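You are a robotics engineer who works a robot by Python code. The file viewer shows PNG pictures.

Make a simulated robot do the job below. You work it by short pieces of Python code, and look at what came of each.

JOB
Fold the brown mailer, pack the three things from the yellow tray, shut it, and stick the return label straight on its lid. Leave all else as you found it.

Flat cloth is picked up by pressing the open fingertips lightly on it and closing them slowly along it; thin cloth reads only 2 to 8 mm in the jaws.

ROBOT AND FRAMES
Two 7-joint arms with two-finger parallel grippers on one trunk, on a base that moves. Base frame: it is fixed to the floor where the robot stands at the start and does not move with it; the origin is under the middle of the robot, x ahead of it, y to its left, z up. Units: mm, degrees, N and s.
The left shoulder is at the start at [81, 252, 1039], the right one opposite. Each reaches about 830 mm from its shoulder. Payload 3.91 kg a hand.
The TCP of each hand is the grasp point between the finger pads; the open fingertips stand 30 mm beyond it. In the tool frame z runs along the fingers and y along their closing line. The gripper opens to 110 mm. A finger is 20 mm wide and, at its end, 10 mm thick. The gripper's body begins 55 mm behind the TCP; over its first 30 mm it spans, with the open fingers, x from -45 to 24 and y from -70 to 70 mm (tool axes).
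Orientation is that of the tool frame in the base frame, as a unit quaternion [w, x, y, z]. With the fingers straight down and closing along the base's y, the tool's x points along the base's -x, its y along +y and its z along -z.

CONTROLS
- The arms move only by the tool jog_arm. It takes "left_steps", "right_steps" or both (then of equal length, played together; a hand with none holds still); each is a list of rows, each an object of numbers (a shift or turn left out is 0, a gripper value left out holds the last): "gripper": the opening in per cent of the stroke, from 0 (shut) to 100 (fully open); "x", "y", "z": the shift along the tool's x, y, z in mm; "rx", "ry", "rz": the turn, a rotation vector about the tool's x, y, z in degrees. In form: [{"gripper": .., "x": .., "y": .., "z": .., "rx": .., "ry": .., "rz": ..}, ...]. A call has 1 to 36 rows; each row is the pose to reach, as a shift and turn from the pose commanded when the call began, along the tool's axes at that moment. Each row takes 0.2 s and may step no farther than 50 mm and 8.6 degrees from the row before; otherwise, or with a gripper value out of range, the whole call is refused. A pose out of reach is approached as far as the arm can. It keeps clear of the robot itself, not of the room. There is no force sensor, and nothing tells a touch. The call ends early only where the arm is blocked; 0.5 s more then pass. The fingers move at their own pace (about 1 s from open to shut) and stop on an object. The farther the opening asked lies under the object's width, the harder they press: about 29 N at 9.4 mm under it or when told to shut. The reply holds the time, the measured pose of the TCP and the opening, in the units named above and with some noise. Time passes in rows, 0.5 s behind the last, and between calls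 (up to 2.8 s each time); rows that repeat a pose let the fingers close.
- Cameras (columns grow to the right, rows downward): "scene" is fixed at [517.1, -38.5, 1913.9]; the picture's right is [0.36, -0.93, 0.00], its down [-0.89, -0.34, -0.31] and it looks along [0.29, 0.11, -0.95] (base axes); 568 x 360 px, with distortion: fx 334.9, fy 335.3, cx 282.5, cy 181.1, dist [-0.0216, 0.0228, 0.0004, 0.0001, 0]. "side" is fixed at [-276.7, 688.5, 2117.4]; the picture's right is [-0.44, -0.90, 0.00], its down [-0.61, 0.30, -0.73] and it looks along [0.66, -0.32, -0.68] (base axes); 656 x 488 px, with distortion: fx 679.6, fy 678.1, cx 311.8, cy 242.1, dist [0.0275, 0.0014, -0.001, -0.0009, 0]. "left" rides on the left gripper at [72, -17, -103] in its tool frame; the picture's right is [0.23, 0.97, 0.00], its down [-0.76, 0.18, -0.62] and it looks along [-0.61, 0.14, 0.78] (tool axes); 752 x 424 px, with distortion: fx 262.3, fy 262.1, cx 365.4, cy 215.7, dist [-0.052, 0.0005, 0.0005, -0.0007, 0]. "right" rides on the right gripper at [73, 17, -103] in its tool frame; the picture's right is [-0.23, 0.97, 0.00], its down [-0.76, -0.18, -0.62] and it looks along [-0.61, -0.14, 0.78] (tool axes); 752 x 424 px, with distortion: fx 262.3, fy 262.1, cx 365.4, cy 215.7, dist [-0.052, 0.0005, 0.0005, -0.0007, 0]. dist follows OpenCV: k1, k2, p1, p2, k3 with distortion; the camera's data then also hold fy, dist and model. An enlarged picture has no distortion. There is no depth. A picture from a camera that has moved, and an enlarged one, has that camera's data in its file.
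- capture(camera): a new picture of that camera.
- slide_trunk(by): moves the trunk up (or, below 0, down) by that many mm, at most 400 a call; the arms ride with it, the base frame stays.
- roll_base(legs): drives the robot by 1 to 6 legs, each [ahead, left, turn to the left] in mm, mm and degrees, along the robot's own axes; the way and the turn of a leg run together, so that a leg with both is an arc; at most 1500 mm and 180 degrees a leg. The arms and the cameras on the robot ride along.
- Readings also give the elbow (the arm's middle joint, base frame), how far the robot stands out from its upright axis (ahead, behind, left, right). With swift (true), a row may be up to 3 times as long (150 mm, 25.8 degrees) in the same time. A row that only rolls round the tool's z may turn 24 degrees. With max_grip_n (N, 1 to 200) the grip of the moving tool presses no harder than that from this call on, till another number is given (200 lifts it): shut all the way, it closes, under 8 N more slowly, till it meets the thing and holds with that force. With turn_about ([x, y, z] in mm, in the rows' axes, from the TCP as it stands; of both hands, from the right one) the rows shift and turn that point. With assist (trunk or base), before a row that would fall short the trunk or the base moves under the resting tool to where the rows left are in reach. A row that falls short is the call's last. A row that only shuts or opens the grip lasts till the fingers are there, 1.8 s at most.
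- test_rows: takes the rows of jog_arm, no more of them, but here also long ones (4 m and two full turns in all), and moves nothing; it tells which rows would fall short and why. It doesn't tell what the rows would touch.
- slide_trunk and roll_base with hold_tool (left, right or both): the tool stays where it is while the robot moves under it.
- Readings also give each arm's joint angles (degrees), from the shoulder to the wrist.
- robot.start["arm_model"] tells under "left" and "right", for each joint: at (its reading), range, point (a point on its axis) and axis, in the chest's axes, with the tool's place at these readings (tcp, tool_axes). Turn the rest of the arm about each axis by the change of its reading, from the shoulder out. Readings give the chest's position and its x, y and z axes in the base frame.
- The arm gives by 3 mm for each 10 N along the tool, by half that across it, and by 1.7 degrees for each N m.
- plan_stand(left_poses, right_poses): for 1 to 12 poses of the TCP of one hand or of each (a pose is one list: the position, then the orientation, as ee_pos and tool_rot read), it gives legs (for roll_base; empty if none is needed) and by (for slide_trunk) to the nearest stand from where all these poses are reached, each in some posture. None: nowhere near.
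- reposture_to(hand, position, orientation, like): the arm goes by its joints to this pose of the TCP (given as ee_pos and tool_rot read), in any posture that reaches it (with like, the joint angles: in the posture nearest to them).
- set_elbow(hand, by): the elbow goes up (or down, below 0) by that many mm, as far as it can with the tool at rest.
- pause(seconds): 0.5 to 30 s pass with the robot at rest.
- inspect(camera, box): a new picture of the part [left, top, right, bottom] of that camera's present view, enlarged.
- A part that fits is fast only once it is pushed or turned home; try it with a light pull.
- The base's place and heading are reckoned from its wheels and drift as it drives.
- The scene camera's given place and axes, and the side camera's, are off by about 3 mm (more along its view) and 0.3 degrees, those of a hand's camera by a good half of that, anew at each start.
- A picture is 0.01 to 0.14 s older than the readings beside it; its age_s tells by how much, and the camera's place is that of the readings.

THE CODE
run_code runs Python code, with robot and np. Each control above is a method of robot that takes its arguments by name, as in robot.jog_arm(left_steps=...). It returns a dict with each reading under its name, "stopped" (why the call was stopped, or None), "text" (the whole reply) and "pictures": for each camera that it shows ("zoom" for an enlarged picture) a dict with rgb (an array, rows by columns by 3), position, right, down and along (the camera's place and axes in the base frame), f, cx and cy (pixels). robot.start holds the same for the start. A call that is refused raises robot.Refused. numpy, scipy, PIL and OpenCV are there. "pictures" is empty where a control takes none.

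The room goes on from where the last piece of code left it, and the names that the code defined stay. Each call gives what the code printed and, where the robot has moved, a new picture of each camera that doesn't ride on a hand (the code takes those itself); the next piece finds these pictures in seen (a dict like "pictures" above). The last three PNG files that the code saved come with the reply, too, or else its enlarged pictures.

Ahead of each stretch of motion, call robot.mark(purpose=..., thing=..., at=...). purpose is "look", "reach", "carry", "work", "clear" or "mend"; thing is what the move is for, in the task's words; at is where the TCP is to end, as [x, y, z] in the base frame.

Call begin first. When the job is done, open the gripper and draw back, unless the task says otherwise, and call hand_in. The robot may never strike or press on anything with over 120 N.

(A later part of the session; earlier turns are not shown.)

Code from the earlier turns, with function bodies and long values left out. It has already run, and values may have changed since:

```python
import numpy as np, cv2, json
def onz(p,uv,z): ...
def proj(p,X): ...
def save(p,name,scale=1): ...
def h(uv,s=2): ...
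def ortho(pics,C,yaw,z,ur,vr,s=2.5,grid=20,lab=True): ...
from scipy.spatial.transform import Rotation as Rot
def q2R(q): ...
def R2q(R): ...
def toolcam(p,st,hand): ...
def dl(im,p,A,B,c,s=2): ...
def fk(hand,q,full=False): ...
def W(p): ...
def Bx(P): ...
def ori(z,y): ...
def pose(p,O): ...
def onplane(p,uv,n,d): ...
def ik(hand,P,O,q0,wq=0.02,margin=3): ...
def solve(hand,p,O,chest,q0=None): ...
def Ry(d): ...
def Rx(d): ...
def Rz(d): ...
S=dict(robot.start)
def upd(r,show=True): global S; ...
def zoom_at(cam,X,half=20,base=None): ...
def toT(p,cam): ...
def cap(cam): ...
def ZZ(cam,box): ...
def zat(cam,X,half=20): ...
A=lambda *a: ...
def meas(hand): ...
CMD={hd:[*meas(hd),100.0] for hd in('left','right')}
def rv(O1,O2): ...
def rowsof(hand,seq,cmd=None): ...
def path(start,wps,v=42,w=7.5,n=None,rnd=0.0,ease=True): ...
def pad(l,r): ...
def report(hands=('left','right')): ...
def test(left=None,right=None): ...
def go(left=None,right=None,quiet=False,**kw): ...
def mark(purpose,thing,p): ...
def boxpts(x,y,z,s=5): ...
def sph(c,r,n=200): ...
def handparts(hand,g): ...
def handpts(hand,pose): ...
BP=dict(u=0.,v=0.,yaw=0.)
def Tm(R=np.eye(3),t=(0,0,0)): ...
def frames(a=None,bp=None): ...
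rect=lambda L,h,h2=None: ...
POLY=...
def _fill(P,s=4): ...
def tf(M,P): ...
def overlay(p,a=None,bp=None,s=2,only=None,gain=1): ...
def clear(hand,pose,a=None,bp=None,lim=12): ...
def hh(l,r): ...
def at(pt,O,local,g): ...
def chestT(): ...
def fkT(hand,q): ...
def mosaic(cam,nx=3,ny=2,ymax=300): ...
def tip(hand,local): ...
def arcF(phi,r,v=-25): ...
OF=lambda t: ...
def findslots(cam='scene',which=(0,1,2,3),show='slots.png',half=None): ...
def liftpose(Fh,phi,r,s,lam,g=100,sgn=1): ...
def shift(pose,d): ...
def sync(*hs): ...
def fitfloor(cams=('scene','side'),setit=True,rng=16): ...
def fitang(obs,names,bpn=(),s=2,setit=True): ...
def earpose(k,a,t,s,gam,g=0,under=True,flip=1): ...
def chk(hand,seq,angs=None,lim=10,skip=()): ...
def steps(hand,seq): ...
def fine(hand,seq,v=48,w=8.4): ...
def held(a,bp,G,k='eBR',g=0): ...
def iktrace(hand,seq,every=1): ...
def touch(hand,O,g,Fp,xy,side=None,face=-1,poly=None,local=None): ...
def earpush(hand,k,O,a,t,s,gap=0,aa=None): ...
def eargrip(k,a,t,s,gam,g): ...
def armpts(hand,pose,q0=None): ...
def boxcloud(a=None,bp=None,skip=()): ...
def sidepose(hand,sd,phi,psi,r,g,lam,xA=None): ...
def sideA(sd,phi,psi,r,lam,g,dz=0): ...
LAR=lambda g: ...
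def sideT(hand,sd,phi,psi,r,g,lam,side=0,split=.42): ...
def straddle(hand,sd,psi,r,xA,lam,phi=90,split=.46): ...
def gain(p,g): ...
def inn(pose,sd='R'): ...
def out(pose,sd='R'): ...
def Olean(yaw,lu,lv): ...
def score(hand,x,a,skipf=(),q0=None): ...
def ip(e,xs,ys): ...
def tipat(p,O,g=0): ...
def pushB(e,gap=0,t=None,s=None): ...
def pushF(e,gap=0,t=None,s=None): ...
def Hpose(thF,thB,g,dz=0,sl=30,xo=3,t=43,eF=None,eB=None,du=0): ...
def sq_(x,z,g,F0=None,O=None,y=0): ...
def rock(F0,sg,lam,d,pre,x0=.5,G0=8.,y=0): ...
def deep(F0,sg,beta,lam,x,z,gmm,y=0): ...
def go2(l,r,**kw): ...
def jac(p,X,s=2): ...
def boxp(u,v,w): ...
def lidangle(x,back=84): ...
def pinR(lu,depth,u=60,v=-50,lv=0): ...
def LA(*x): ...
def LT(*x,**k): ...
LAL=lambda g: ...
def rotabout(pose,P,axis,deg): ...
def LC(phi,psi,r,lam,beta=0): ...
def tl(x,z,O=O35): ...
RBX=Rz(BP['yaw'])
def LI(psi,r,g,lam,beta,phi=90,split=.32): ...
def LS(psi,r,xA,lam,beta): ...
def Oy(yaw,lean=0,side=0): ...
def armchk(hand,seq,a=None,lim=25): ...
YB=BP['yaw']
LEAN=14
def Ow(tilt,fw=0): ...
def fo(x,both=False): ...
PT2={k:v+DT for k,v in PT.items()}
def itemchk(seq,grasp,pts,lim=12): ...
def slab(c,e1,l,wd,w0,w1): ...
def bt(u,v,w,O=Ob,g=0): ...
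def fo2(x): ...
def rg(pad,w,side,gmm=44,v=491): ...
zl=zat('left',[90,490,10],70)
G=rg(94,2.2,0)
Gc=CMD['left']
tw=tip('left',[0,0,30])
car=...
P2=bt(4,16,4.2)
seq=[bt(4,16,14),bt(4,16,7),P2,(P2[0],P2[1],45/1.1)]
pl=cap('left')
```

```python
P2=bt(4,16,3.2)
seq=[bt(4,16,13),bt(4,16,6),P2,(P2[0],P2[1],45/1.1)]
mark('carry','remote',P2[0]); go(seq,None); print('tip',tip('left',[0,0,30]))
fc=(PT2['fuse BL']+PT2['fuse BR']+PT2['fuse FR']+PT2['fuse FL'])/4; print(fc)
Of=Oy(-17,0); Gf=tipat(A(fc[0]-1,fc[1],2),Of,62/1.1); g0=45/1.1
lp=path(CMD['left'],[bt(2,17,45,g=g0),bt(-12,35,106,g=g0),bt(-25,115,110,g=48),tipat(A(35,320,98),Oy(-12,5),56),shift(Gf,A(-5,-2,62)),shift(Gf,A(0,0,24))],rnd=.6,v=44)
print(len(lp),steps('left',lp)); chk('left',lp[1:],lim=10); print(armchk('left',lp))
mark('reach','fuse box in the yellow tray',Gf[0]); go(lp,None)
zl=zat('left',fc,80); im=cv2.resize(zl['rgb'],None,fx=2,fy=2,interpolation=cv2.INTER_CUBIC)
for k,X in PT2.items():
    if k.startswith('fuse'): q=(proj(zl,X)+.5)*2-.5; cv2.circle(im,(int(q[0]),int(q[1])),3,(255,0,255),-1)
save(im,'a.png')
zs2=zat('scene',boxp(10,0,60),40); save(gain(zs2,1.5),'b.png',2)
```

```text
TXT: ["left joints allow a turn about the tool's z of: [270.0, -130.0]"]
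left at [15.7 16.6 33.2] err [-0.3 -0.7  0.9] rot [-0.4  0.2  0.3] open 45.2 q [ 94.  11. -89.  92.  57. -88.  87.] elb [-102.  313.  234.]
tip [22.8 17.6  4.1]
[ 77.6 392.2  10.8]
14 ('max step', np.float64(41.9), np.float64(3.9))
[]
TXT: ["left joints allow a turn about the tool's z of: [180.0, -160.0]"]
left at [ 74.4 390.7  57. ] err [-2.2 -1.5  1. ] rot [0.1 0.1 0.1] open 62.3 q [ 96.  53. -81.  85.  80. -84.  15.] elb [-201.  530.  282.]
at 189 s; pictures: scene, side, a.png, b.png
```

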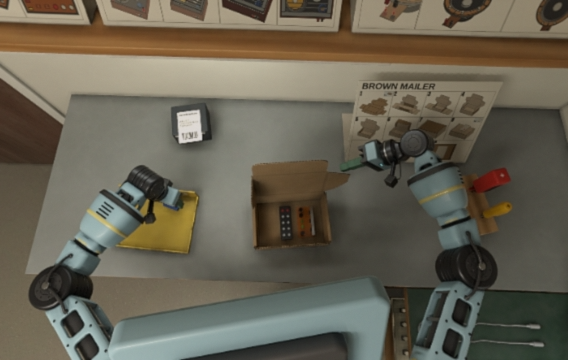

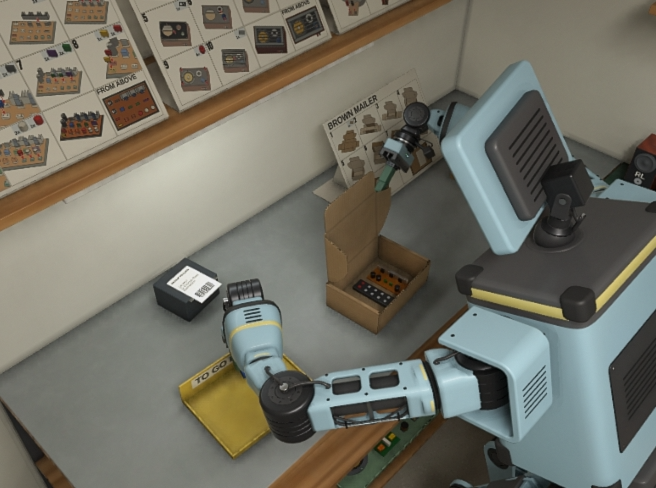

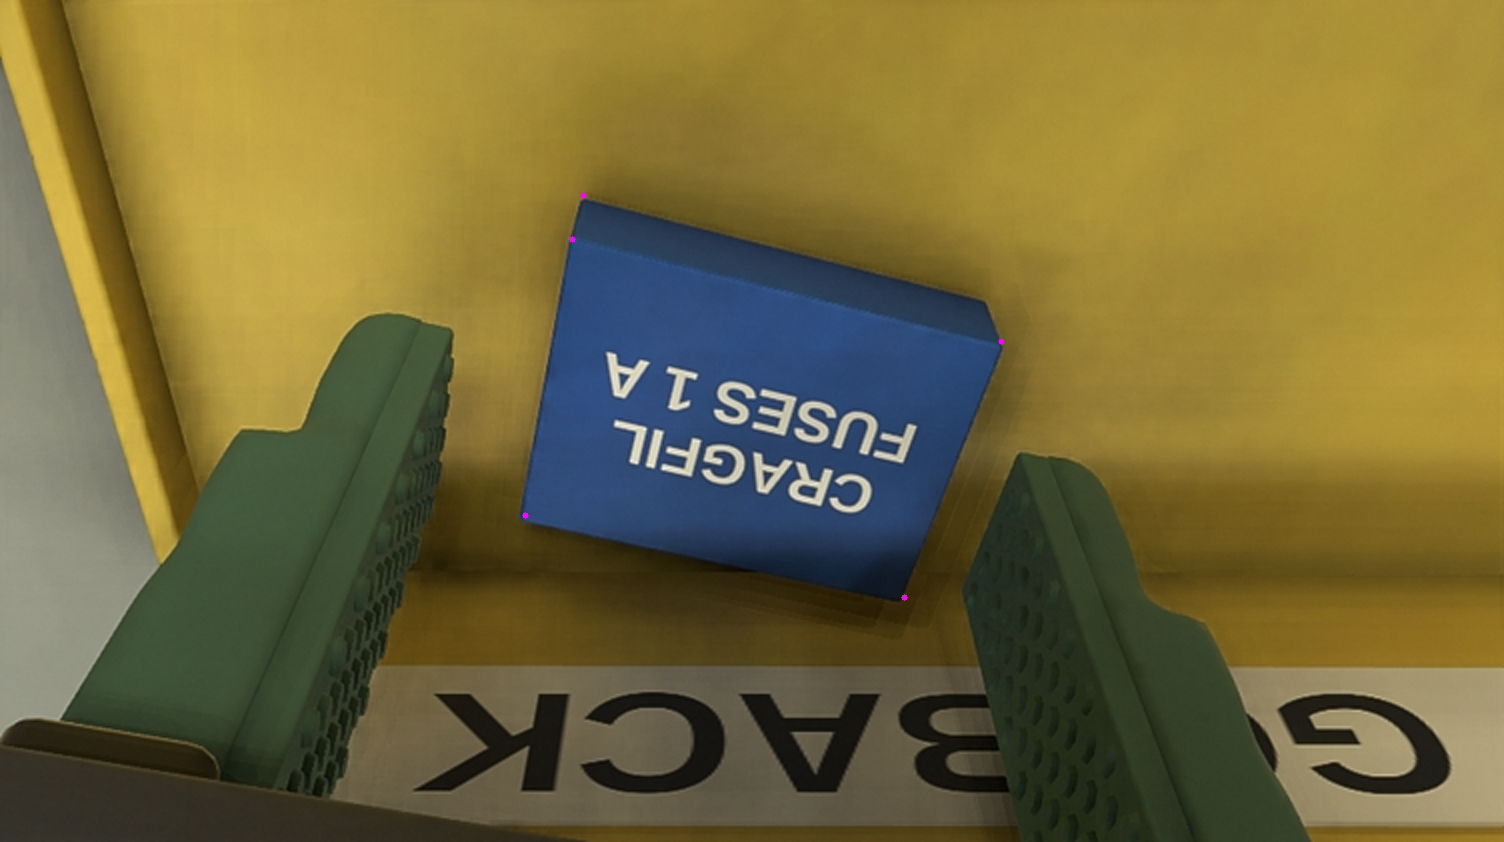

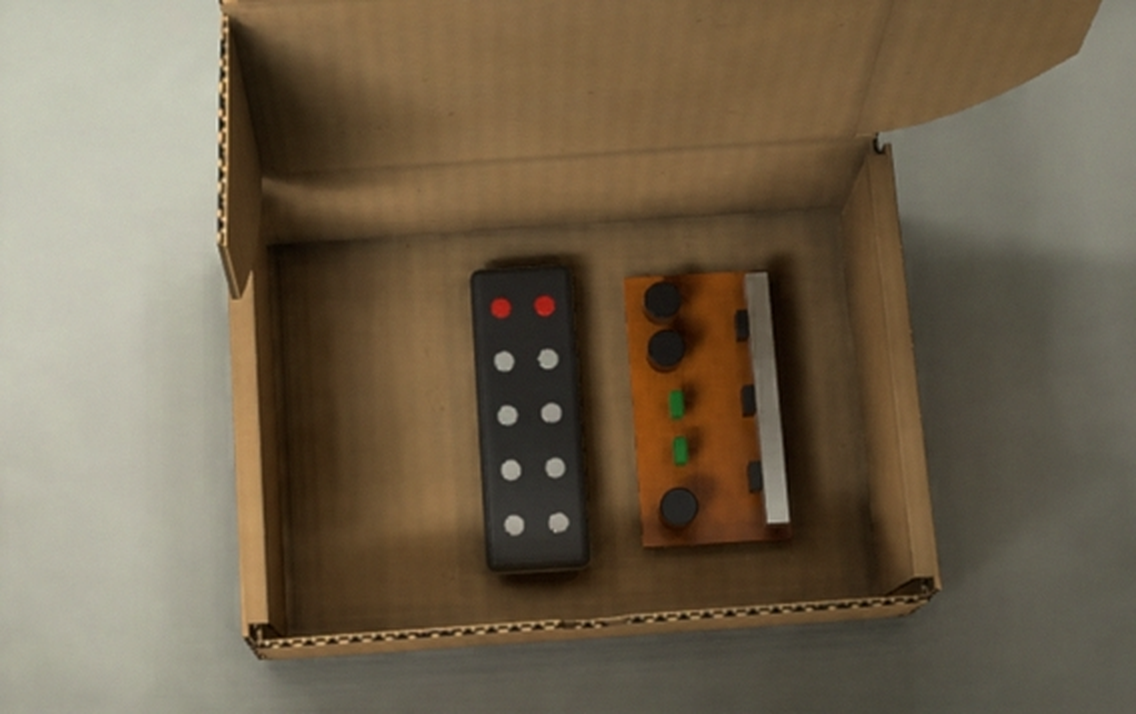

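```python
sync('left')
Gf=tipat(A(fc[0],fc[1],1.8),Of,62/1.1)
mark('reach','fuse box',Gf[0]); go([shift(Gf,A(0,0,12)),shift(Gf,A(0,0,3)),Gf,(Gf[0],Gf[1],0)],None,max_grip_n=14)
print(tip('left',[0,0,30]))
Gc=CMD['left']; O9=Oy(YB-90,0)
car=path(Gc,[shift(Gc,A(-14,0,45)),tipat(A(30,345,85),Oy(-32),0),tipat(A(-30,220,112),Oy(-60),0),bt(-45,112,112,O9),bt(-30,66,100,O9),bt(-20,63,45,O9),bt(-20,63,20,O9)],rnd=.6,v=44)
print(len(car),steps('left',car)); chk('left',[(x[0],x[1],48) for x in car],lim=18); print(armchk('left',car)); print(itemchk(car,Gc,slab(fc,A(.293,.956,0),51,37,-3,11),lim=22)); test(car,None)
```

```text
TXT: ["left joints allow a turn about the tool's z of: [180.0, -160.0]"]
left at [ 78.  390.3  30.2] err [ 0.4 -1.9 -1.6] rot [-0.5  0.3 -0.2] open 51.5 q [ 94.  52. -81.  82.  78. -82.  14.] elb [-197.  521.  271.]
[ 77.9 390.6   0.2]
15 ('max step', np.float64(37.0), np.float64(7.2))
   10 {'body:wL': 16.7}
   11 {'body:wL': 10.2}
[(14, {'wL': 24}, np.float64(0.0))]
[]
test: every row is in reach
at 191 s; pictures: scene, side
```

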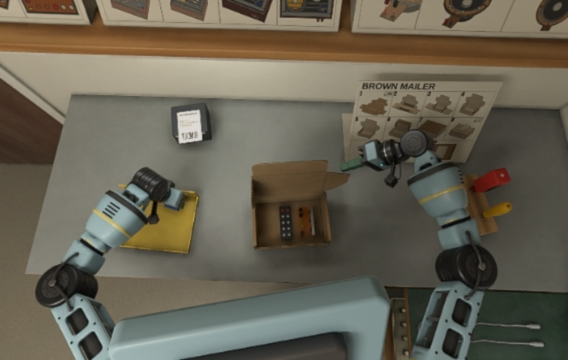

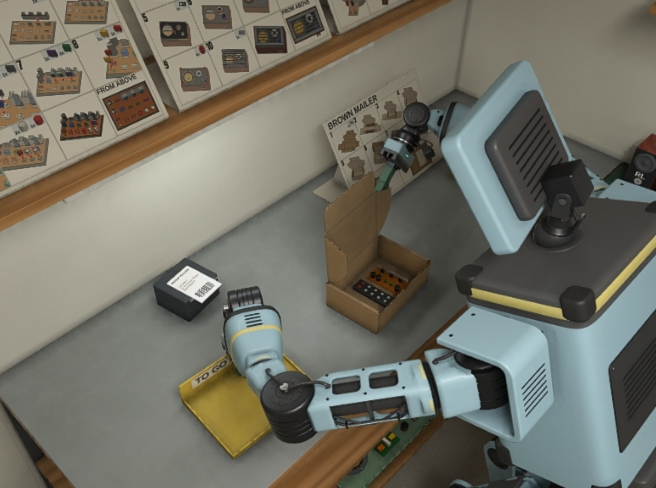

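```python
car=path(Gc,[shift(Gc,A(-14,0,45)),tipat(A(28,345,85),Oy(-32),0),tipat(A(-36,220,112),Oy(-60),0),bt(-52,112,112,O9),bt(-35,64,100,O9),bt(-22,62,45,O9),bt(-22,62,20,O9)],rnd=.6,v=44)
mark('carry','fuse box',bt(-22,62,2,O9)[0]); go(car,None)
assert 49<S['left_opening']<53
sync('left')
P3=bt(-22,62,1.8,O9)
go([bt(-22,62,11,O9),bt(-22,62,4.5,O9),P3,(P3[0],P3[1],59/1.1)],None); print(tip('left',[0,0,30]))
pl=cap('left'); save(overlay(pl,gain=1.4,only=['floor','front','sL','sR','iL','iR','back','wL']),'a.png')
```

```text
TXT: ["left joints allow a turn about the tool's z of: [160.0, -190.0]"]
left at [-6.2 63.1 49.2] err [ 1.1  1.8 -0.8] rot [ 0.1  0.2 -0.2] open 51.2 q [ 98.  18. -88.  95.  75. -88.  -7.] elb [-103.  354.  259.]
TXT: ["left joints allow a turn about the tool's z of: [160.0, -200.0]"]
left at [-6.7 60.8 31. ] err [ 0.5 -0.5 -0.8] rot [ 0.3  0.2 -0.2] open 59.2 q [ 96.  18. -89.  94.  73. -87.  -8.] elb [-104.  352.  250.]
[-6.9 60.9  1. ]
at 196 s; pictures: scene, side, a.png
```

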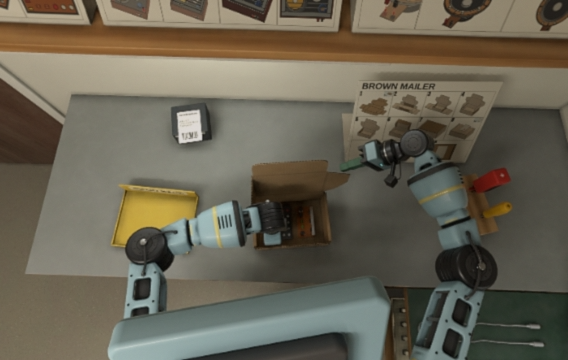

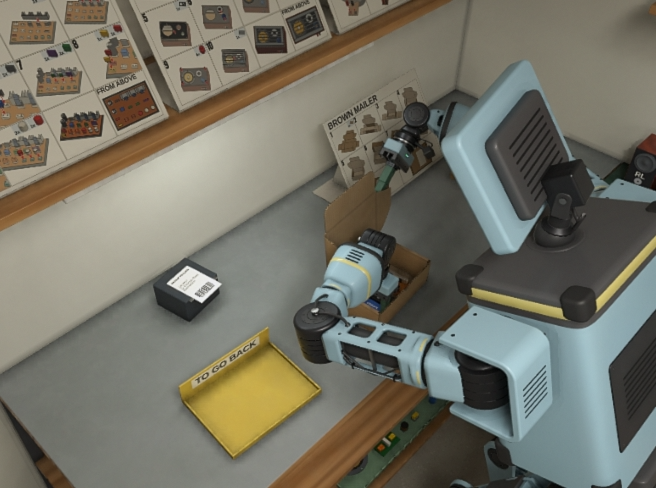

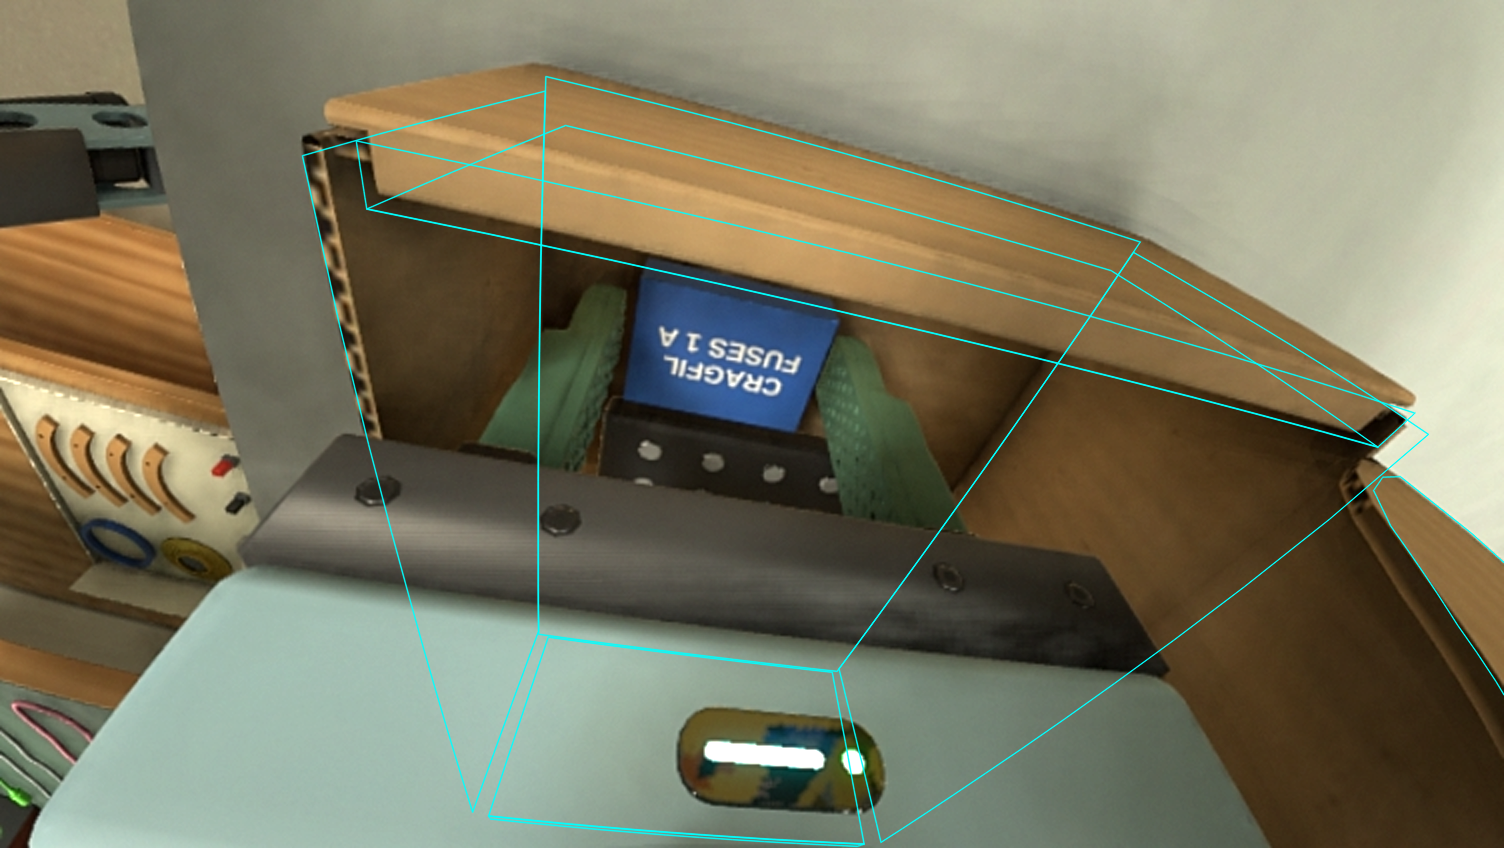

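```python
zl=ZZ('left',[632,178,752,268]); save(gain(zl,1.4),'a.png',2)
zs2=zat('scene',boxp(60,108,120),15); save(gain(zs2,1.6),'b.png',2)
zs3=zat('scene',boxp(70,-108,80),12); save(gain(zs3,1.9),'c.png',2)
```

```text
at 196 s; pictures: a.png, b.png, c.png
```

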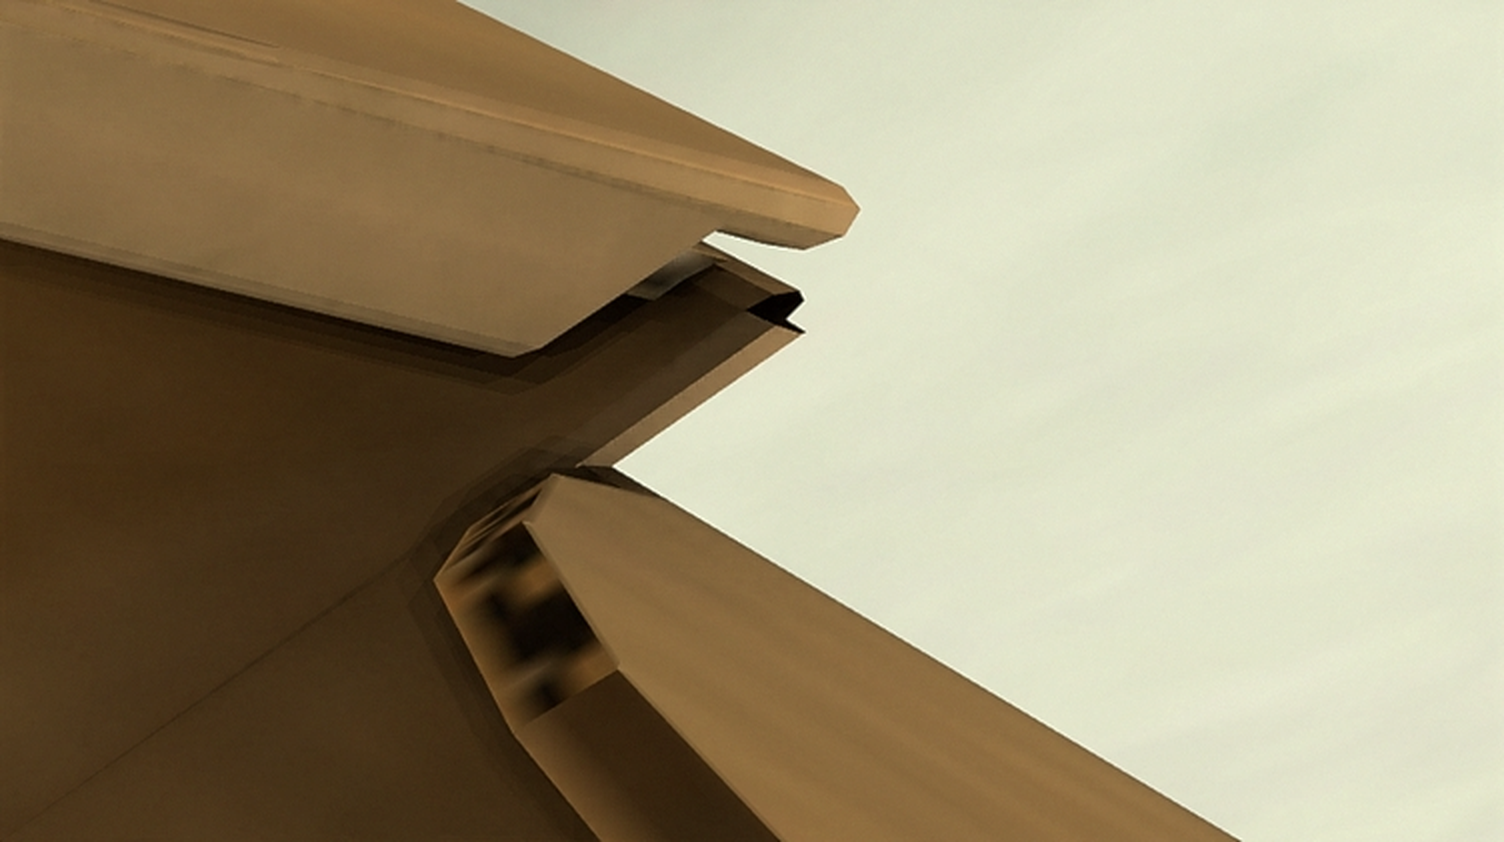

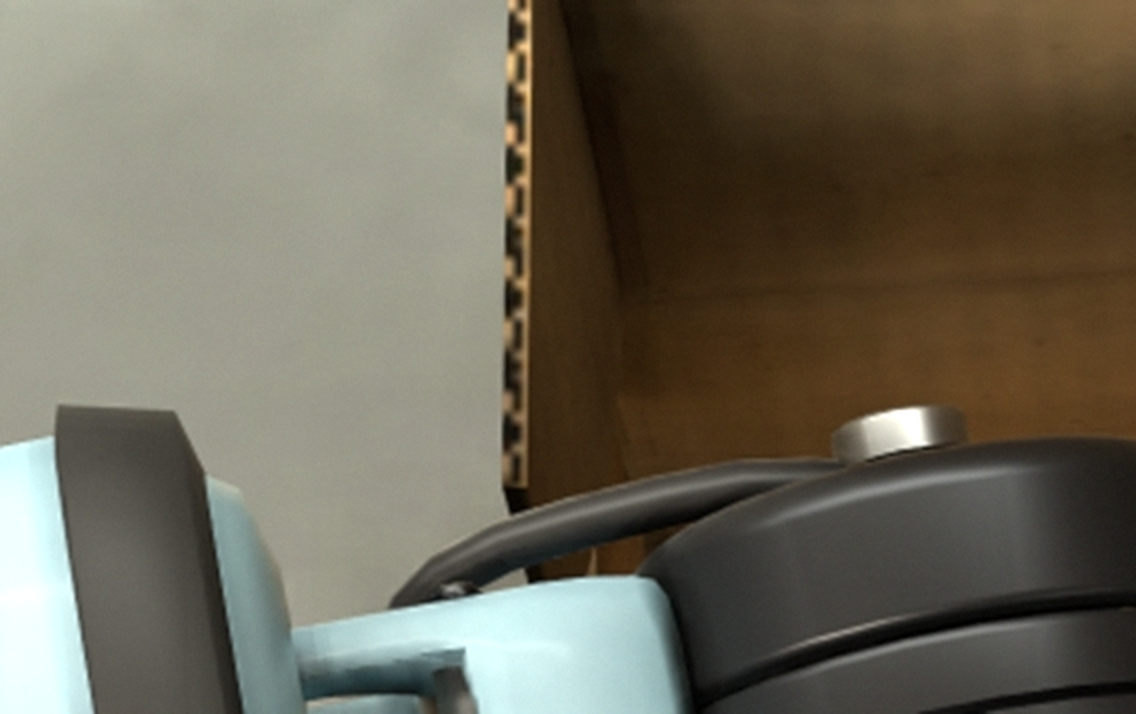

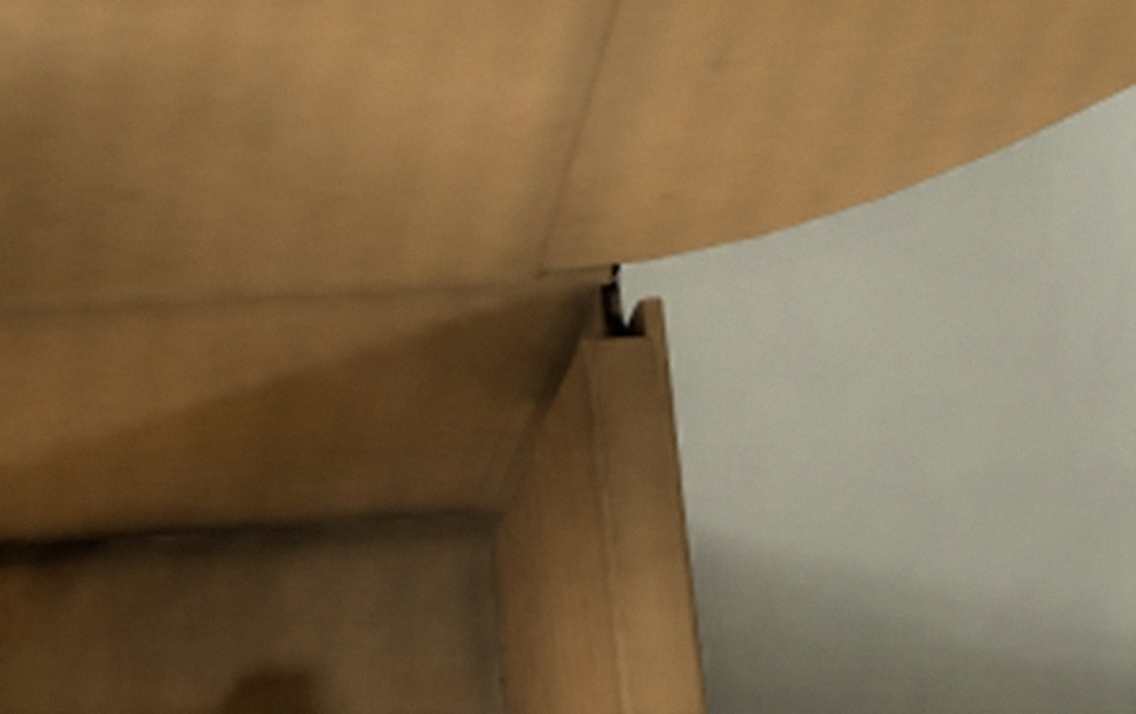

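```python
def tob(X): return RBX.T@(np.array(X)-A(BP['u'],BP['v'],0))
for nm,uv,w in(('strip in end',(513,357),76.5),('strip in',(0,240),76.5),('strip top end',(716,232),77.5),('back top in',(578,466),75.3),('back top out',(612,466),75.3),('back corner',(804,332),75.3),('wing r1',(553,474),78),('wing r10',(527,522),80),('wing r10 in',(436,579),80),('wing r22',(619,666),86),('wing r22 in',(516,730),86)):
    print(nm,tob(onz(zl,h(uv),w)).round(1))
def TP(al,th,r=42,ov=12,gmm=0,off=0,back=None,gam=0):
    a={'lid':al,'tuck':th}
    if back is not None: a['back']=back
    Ft=frames(a)['tuck']; g=np.radians(gam)
    O=Ft[:3,:3]@ori([-np.sin(g),-np.cos(g),0],[0,0,-1])
    return at(tf(Ft,[r,100-ov,off]),O,[0,0,30],gmm/1.1)
x=TP(0,0); print(x[0],x[1].round(2))
g0=59/1.1
pre=TP(0,0,ov=-22,gmm=36)
w1=bt(-23,62,45,O9,g0); w2=bt(-40,70,108,O9,48); w3=tipat(boxp(-25,135,175),RBX@Rx(-32)@Oy(-90),42); w4=tipat(boxp(55,140,250),RBX@Rx(-72)@Oy(-90),36)
lp=path(CMD['left'],[w1,w2,w3,w4,pre],rnd=.6,v=42)
print(len(lp),steps('left',lp)); chk('left',lp[1:],lim=16); print(armchk('left',lp))
roll=[TP(a,t) for a,t in((0,0),(8,10),(16,22),(24,34),(32,46),(40,58),(48,72),(55,85),(62,97),(70,98),(80,98))]
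iktrace('left',lp+fine('left',lp+roll)[len(lp):],4)
test(lp+roll,None)
```

```text
strip in end [ 66.2 109.9  76.5]
strip in [ 43.9 109.9  76.5]
strip top end [ 65.6 116.1  77.5]
back top in [ 76.2 105.8  75.3]
back top out [ 77.5 106.1  75.3]
back corner [ 77.5 112.8  75.3]
wing r1 [ 70.5 106.5  78. ]
wing r10 [ 68.2 105.4  80. ]
wing r10 in [ 67.8 102.4  80. ]
wing r22 [ 66.4 103.8  86. ]
wing r22 in [ 66.3 100.4  86. ]
[109.8 129.3 266. ] [[-0.1  1.   0.1]
 [-0.   0.1 -1. ]
 [-1.  -0.1  0. ]]
17 ('max step', np.float64(39.2), np.float64(7.1))
   0 {'fing:front': 13.7}
   2 {'body:wL': 13.4}
[]
   0 [100.  18. -91.  96.  77. -86.  -6.] 0.0 [-100.  354.  271.]
   4 [112.  33. -88. 111.  91. -79.  -6.] 0.0 [-120.  434.  341.]
   8 [101.  53. -72. 114. 104. -63. -27.] 0.0 [-193.  525.  307.]
   12 [ 81.  50. -48. 100. 121. -58. -51.] 0.0 [-209.  518.  238.]
   16 [ 68.  29. -24.  84. 120. -67. -57.] 0.0 [-189.  430.  153.]
   20 [ 62.  24. -18.  94. 110. -67. -67.] 0.0 [-202.  403.  122.]
   24 [ 53.  22. -14. 104. 105. -67. -90.] 0.0 [-236.  398.   92.]
   28 [  45.   21.  -11.  112.  102.  -68. -116.] 0.0 [-273.  392.   66.]
   32 [  37.   16.   -7.  115.   98.  -73. -145.] 0.0 [-313.  366.   41.]
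   36 [  31.    2.    3.  115.   90.  -86. -169.] 35.2 [-343.  294.   21.]
   40 [  28.    2.    3.  112.   90.  -86. -169.] 145.8 [-358.  292.   18.]
   44 [  25.    1.    3.  107.   90.  -87. -169.] 242.6 [-375.  289.   15.]
   45 [  25.    1.    3.  106.   90.  -87. -169.] 268.3 [-379.  288.   15.]
test: left hand would fall short: row 25, 26, 27, 28 (row 25: joint 7 at its end (1 is at the shoulder); short by 24.0 mm and 22.0 degrees; another posture of the arm reaches the last pose; with assist the robot looks for a place from which the rows are in reach)
at 196 s; pictures: scene, side
```

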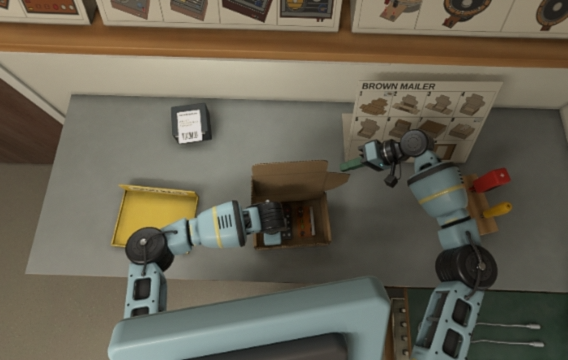

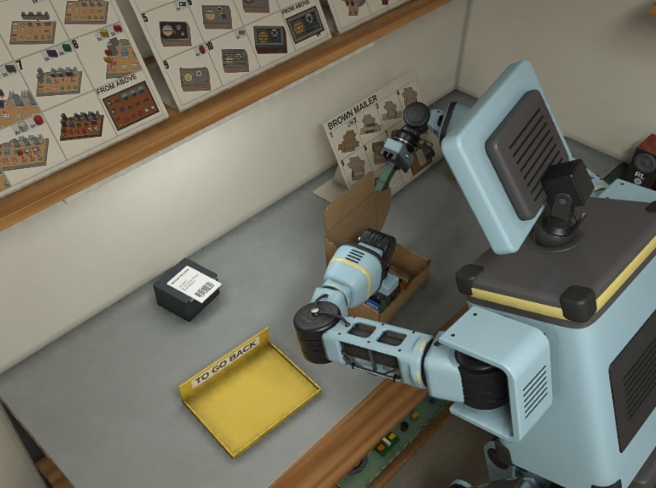

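```python
def TP(al,th,r=47,ov=13,gmm=0,off=0,back=None,gam=-15):
    a={'lid':al,'tuck':th}
    if back is not None: a['back']=back
    Ft=frames(a)['tuck']; g=np.radians(gam)
    O=Ft[:3,:3]@ori([-np.sin(g),-np.cos(g),0],[0,0,1])
    return at(tf(Ft,[r,100-ov,off]),O,[0,0,30],gmm/1.1)
x=TP(0,0); print(x[0],x[1].round(2))
pre=shift(TP(0,0,gmm=34),-34*x[1][:,2])
w1=bt(-23,62,45,O9,g0); w2=tipat(boxp(-38,66,108),Oy(YB-78),48)
w3=tipat(boxp(-32,125,165),RBX@Rx(-24)@Oy(-38),42); w4=tipat(boxp(20,160,225),RBX@Rx(-62)@Oy(25),36); w5=tipat(boxp(80,140,258),RBX@Rx(-92)@Oy(72),32)
lp=path(CMD['left'],[w1,w2,w3,w4,w5,pre],rnd=.7,v=42,w=8)
print(len(lp),steps('left',lp)); chk('left',lp[1:],lim=16); print(armchk('left',lp))
AT=((0,0),(8,10),(16,22),(24,34),(32,46),(40,58),(48,72),(55,85),(62,97),(70,98),(76,98))
roll=[TP(a,t) for a,t in AT]
full=fine('left',lp+roll)
iktrace('left',full,4)
for (a,t),p in zip(AT,roll): print(a,t,(p[0]+30*p[1][:,2]).round(),'tuck tip',tob(tf(frames({'lid':a,'tuck':t})['tuck'],(71,0,0))).round(1),{k:v for k,v in clear('left',(p[0],p[1],2.5/1.1),{'lid':a,'tuck':t,'wL':86},lim=25).items() if k!='fing:tuck'})
test(lp+roll,None)
```

```text
[109.8 127.3 263.3] [[ 0.1 -1.   0.1]
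 [ 0.3 -0.1 -1. ]
 [ 1.   0.1  0.3]]
30 ('max step', np.float64(40.4), np.float64(7.7))
   0 {'fing:front': 13.5}
   3 {'body:wL': 12.3}
[]
   0 [100.  19. -91.  96.  77. -86.  -6.] 0.0 [-100.  355.  271.]
   4 [114.  28. -91. 107.  93. -82.  19.] 0.0 [-107.  406.  348.]
   8 [110.  44. -83. 116.  96. -73.  38.] 0.0 [-156.  488.  336.]
   12 [102.  51. -73. 110. 109. -67.  47.] 0.0 [-187.  519.  308.]
   16 [ 89.  56. -60. 107. 118. -61.  60.] 0.0 [-218.  538.  274.]
   20 [ 74.  49. -41.  99. 124. -63.  76.] 0.0 [-221.  516.  214.]
   24 [ 63.  33. -22.  90. 122. -67.  96.] 0.0 [-213.  452.  145.]
   28 [ 59.  19. -11.  83. 120. -70. 115.] 0.0 [-207.  380.  106.]
   32 [ 58.  12.  -9.  86. 115. -72. 108.] 0.0 [-207.  345.   95.]
   36 [ 54.  12.  -8.  92. 114. -77.  86.] 0.0 [-224.  344.   81.]
   40 [ 51.  15. -10.  98. 114. -80.  60.] 0.0 [-242.  360.   73.]
   44 [ 47.  20. -14. 103. 113. -80.  34.] 0.0 [-261.  384.   70.]
   48 [ 44.  24. -17. 107. 108. -78.   6.] 0.0 [-281.  407.   69.]
   52 [ 41.  27. -19. 110. 102. -73. -19.] 0.0 [-298.  422.   68.]
   56 [ 36.  29. -20. 112.  97. -68. -42.] 0.0 [-322.  428.   63.]
   57 [ 34.  28. -21. 111.  96. -66. -50.] 0.0 [-332.  428.   59.]
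0 0 [113.  99. 271.] tuck tip [104.   -0.  294.9] {}
8 10 [ 78.  95. 270.] tuck tip [ 60.9   0.  293.9] {}
16 22 [ 42.  91. 262.] tuck tip [ 17.4   0.  281.9] {}
24 34 [ 10.  88. 245.] tuck tip [-20.9   0.  259.9] {}
32 46 [-16.  85. 223.] tuck tip [-51.4  -0.  229.9] {}
40 58 [-36.  83. 196.] tuck tip [-72.5   0.  194.8] {'fing:wL': 21.0}
48 72 [-48.  82. 165.] tuck tip [-82.3   0.  155.4] {'fing:wL': 13.2}
55 85 [-51.  82. 139.] tuck tip [-80.9  -0.  121.9] {'fing:wL': 6.1}
62 97 [-50.  82. 115.] tuck tip [-72.9   0.   93.6] {'fing:wL': 2.4}
70 98 [-53.  82.  94.] tuck tip [-72.7   0.   71.2] {'fing:front': 12.8, 'fing:eFL': 14.0, 'fing:wL': 1.8, 'fing:oL': 10.8, 'fing:sL': 9.9, 'fing:iL': 9.9}
76 98 [-54.  82.  78.] tuck tip [-71.5  -0.   54.9] {'fing:front': 1.3, 'fing:eFL': 0.7, 'fing:wL': 1.8, 'fing:oL': 0.4, 'fing:sL': 0.5, 'fing:iL': 1.1, 'body:table': 16.0}
test: left hand would fall short: row 26 (row 26: joint 5, 6 at its end (1 is at the shoulder); short by 9.0 mm and 287.0 degrees; another posture of the arm reaches the last pose; with assist the robot looks for a place from which the rows are in reach)
at 196 s; pictures: scene, side
```

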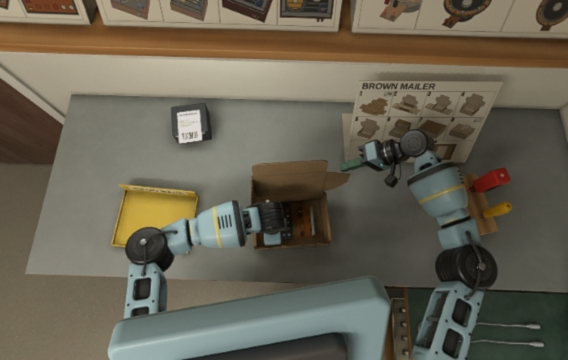

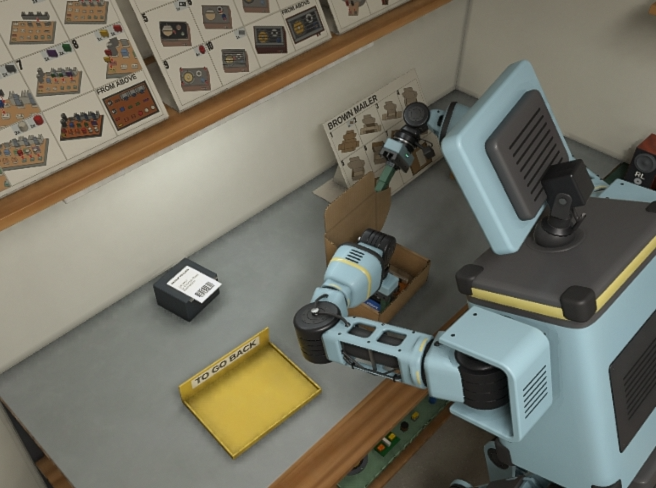

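```python
def rowsof(hand,seq,cmd=None):
    p0,O0,g0=cmd or CMD[hand]; out=[]; prev=np.zeros(3)
    for p,O,g in seq:
        d=O0.T@(np.array(p,float)-p0); r=rv(O0,O); n=np.linalg.norm(r)
        if n>90:
            alt=r*(n-360)/n
            if np.linalg.norm(alt-prev)<np.linalg.norm(r-prev): r=alt
        prev=r
        out.append(dict(x=float(d[0]),y=float(d[1]),z=float(d[2]),rx=float(r[0]),ry=float(r[1]),rz=float(r[2]),gripper=float(np.clip(g,0,100))))
    return out
Oe=pre[1]; rr=Rot.from_matrix(Oe@O9.T).as_rotvec(); ang=np.linalg.norm(rr); ax=rr/ang
def Ot(f,s): return Rot.from_rotvec(ax*f*(ang if s>0 else ang-2*np.pi)).as_matrix()@O9
s_=1 if Ot(.5,1)[0,2]>0 else -1; print(np.degrees(ang),s_,Ot(.5,s_)[:,2])
w2=tipat(boxp(-30,66,106),Ot(.05,s_),48)
lp=path(CMD['left'],[w1,w2,tipat(boxp(-12,112,160),Ot(.3,s_),42),tipat(boxp(35,150,222),Ot(.6,s_),36),tipat(boxp(86,140,256),Ot(.87,s_),32),pre],rnd=.8,v=42,w=8.2)
print(len(lp),steps('left',lp)); chk('left',lp[1:],lim=16); print(armchk('left',lp))
AT=((0,0),(8,10),(16,22),(24,34),(32,46),(40,58),(48,72),(55,85),(62,97),(70,98),(72.5,98))
roll=[TP(a,t) for a,t in AT]
test(lp+roll,None)
def RW(phi,al=0,r=46,s=104,tilt=50,gap=0):
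    Fw=frames({'wR':phi,'lid':al})['wR']
    return shift(touch('right',Ow(tilt),0,Fw,(r,s),poly=POLY['wR']),-gap*Fw[:3,2])
wf=[RW(p) for p in range(0,100,12)]
for p,x in zip(range(0,100,12),wf): print(p,tob(x[0]+30*x[1][:,2]).round(),{k:v for k,v in clear('right',x,{'wR':p},lim=25).items() if k!='fing:wR'})
test(None,wf+[RW(96,a) for a in(10,20,30,40)])
```

```text
175.82598928156403 1 [ 0.8 -0.4 -0.4]
25 ('max step', np.float64(40.6), np.float64(7.9))
   0 {'fing:front': 15.8}
   6 {'fing:wL': 14.3}
   7 {'fing:wL': 11.8}
   8 {'fing:wL': 9.1}
   9 {'fing:wL': 11.7}
[]
test: left hand would fall short: row 33, 34, 35, 36 (row 33: the arm would meet the robot's body; short by 20.0 mm and 271.0 degrees; another posture of the arm reaches the last pose; with assist the robot looks for a place from which the rows are in reach)
0 [ 106. -151.  177.] {}
12 [  96. -153.  178.] {}
24 [  87. -153.  179.] {}
36 [  77. -150.  180.] {}
48 [  68. -146.  181.] {}
60 [  60. -139.  182.] {}
72 [  53. -129.  182.] {}
84 [  49. -119.  183.] {}
96 [  47. -109.  183.] {}
test: every row is in reach
at 196 s; pictures: scene, side
```

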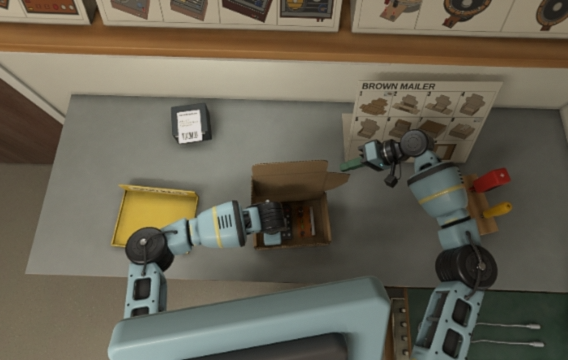

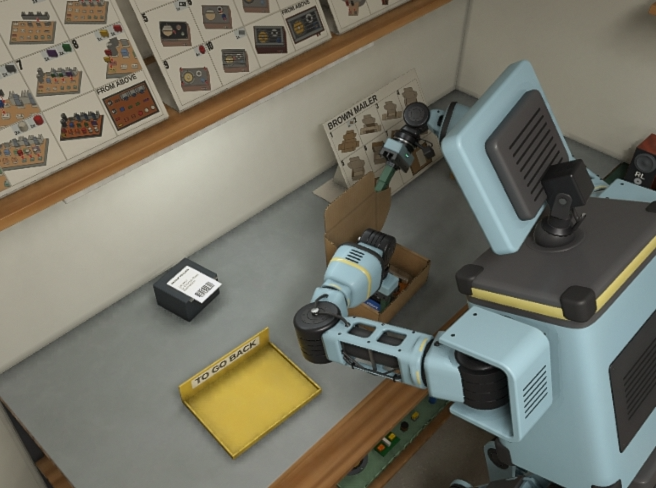

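```python
def rowsof(hand,seq,cmd=None):
    p0,O0,g0=cmd or CMD[hand]; out=[]; prev=np.zeros(3)
    for p,O,g in seq:
        d=O0.T@(np.array(p,float)-p0); r=rv(O0,O); n=np.linalg.norm(r)
        if n>1:
            alt=r*(n-360)/n
            if np.linalg.norm(alt-prev)<np.linalg.norm(r-prev): r=alt
        prev=r
        out.append(dict(x=float(d[0]),y=float(d[1]),z=float(d[2]),rx=float(r[0]),ry=float(r[1]),rz=float(r[2]),gripper=float(np.clip(g,0,100))))
    return out
lp=path(CMD['left'],[w1,tipat(boxp(-34,66,106),Ot(.05,s_),48),tipat(boxp(-28,122,158),Ot(.3,s_),40),tipat(boxp(28,158,222),Ot(.6,s_),34),tipat(boxp(86,142,256),Ot(.87,s_),32),pre],rnd=.8,v=42,w=8.2)
print(len(lp),steps('left',lp)); chk('left',lp[1:],lim=18); print(armchk('left',lp))
test(lp+roll,None); test(lp,None)
```

```text
25 ('max step', np.float64(40.5), np.float64(8.0))
   0 {'fing:front': 14.5}
[(10, {}, np.float64(11.0)), (11, {}, np.float64(16.1)), (12, {}, np.float64(13.8)), (13, {}, np.float64(3.1))]
test: left hand would fall short: row 33, 34, 35, 36 (row 33: joint 7 at its end (1 is at the shoulder); short by 20.0 mm and 44.0 degrees; another posture of the arm reaches the last pose; with assist the robot looks for a place from which the rows are in reach)
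test: every row is in reach
at 196 s; pictures: scene, side
```

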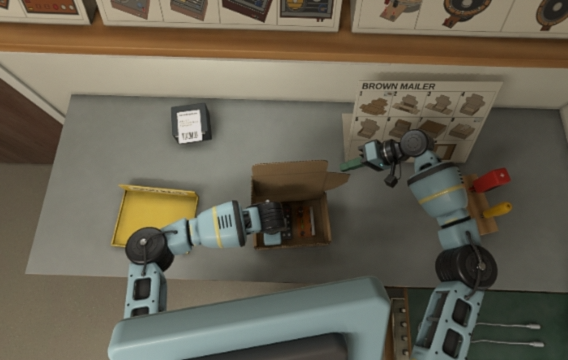

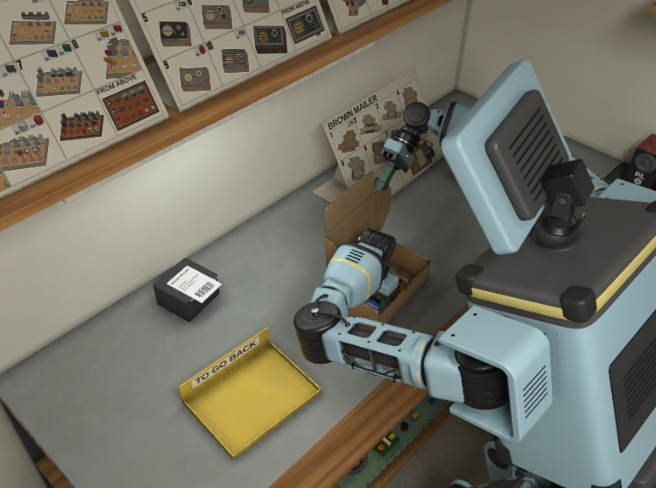

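```python
w2=tipat(boxp(-36,66,106),Oy(YB-76),48)
w3=tipat(boxp(-32,125,160),RBX@Ry(-6)@Rx(-24)@Oy(-38),42); w4=tipat(boxp(24,160,222),RBX@Rz(10)@Rx(-60)@Oy(22),36); w5=tipat(boxp(84,142,256),RBX@Rz(5)@Rx(-92)@Oy(70),32)
lp=path(CMD['left'],[w1,w2,w3,w4,w5,pre],rnd=.8,v=44,w=8.3)
print(len(lp),steps('left',lp)); chk('left',lp[1:],lim=18); print(armchk('left',lp)); iktrace('left',lp,4)
test(lp[::2]+[lp[-1]]+roll,None)
```

```text
30 ('max step', np.float64(38.9), np.float64(8.1))
   0 {'fing:front': 13.9, 'body:wL': 17.7}
   1 {'body:wL': 14.5}
   2 {'body:wL': 16.6}
   3 {'body:wL': 11.5}
[]
   0 [100.  19. -91.  96.  77. -86.  -6.] 0.0 [-99. 355. 272.]
   4 [113.  29. -91. 108.  90. -81.  21.] 0.0 [-109.  411.  345.]
   8 [109.  47. -82. 120.  89. -70.  42.] 0.0 [-165.  499.  331.]
   12 [101.  54. -73. 115. 101. -62.  54.] 0.0 [-198.  529.  307.]
   16 [ 91.  59. -64. 114. 110. -52.  70.] 0.0 [-231.  551.  286.]
   20 [ 77.  55. -48. 105. 122. -51.  80.] 0.0 [-234.  537.  236.]
   24 [ 61.  37. -25.  94. 123. -59.  95.] 0.0 [-225.  469.  148.]
   28 [ 59.  20. -12.  83. 121. -69. 114.] 0.0 [-208.  385.  107.]
   29 [ 59.  18. -10.  82. 120. -70. 116.] 0.0 [-207.  374.  104.]
test: every row is in reach
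at 196 s; pictures: scene, side
```

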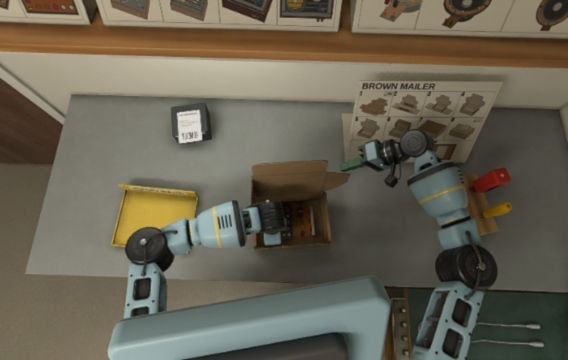

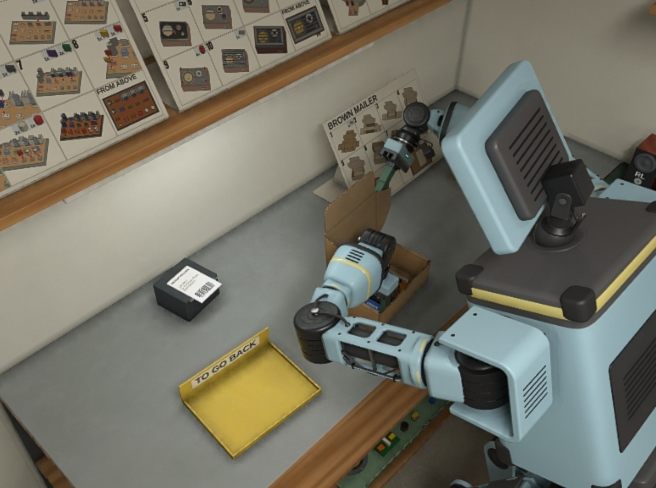

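```python
mark('reach','tuck flap of the mailer lid',TP(0,0)[0]); go(lp,None,max_grip_n=200)
pl=cap('left'); save(overlay(pl,gain=1.3,only=['lid','tuck','wL','wR','back','sL','front']),'a.png')
zs2=zat('scene',boxp(40,0,120),48); save(overlay(zs2,gain=1.4,only=['lid','tuck','wL','wR','sL','sR','front']),'b.png')
pr=cap('right'); save(overlay(pr,gain=1.3,only=['lid','tuck','wL','wR','back','sR','front']),'c.png')
```

```text
TXT: ["left joints allow a turn about the tool's z of: [290.0, -80.0]"]
left at [107.6 157.9 253.2] err [ 1.9 -2.  -1.3] rot [-0.3 -0.1 -0.1] open 34.4 q [ 65.  32. -32.  82. 143. -58. 104.] elb [-200.  441.  147.]
at 202 s; pictures: scene, side, a.png, b.png, c.png
```

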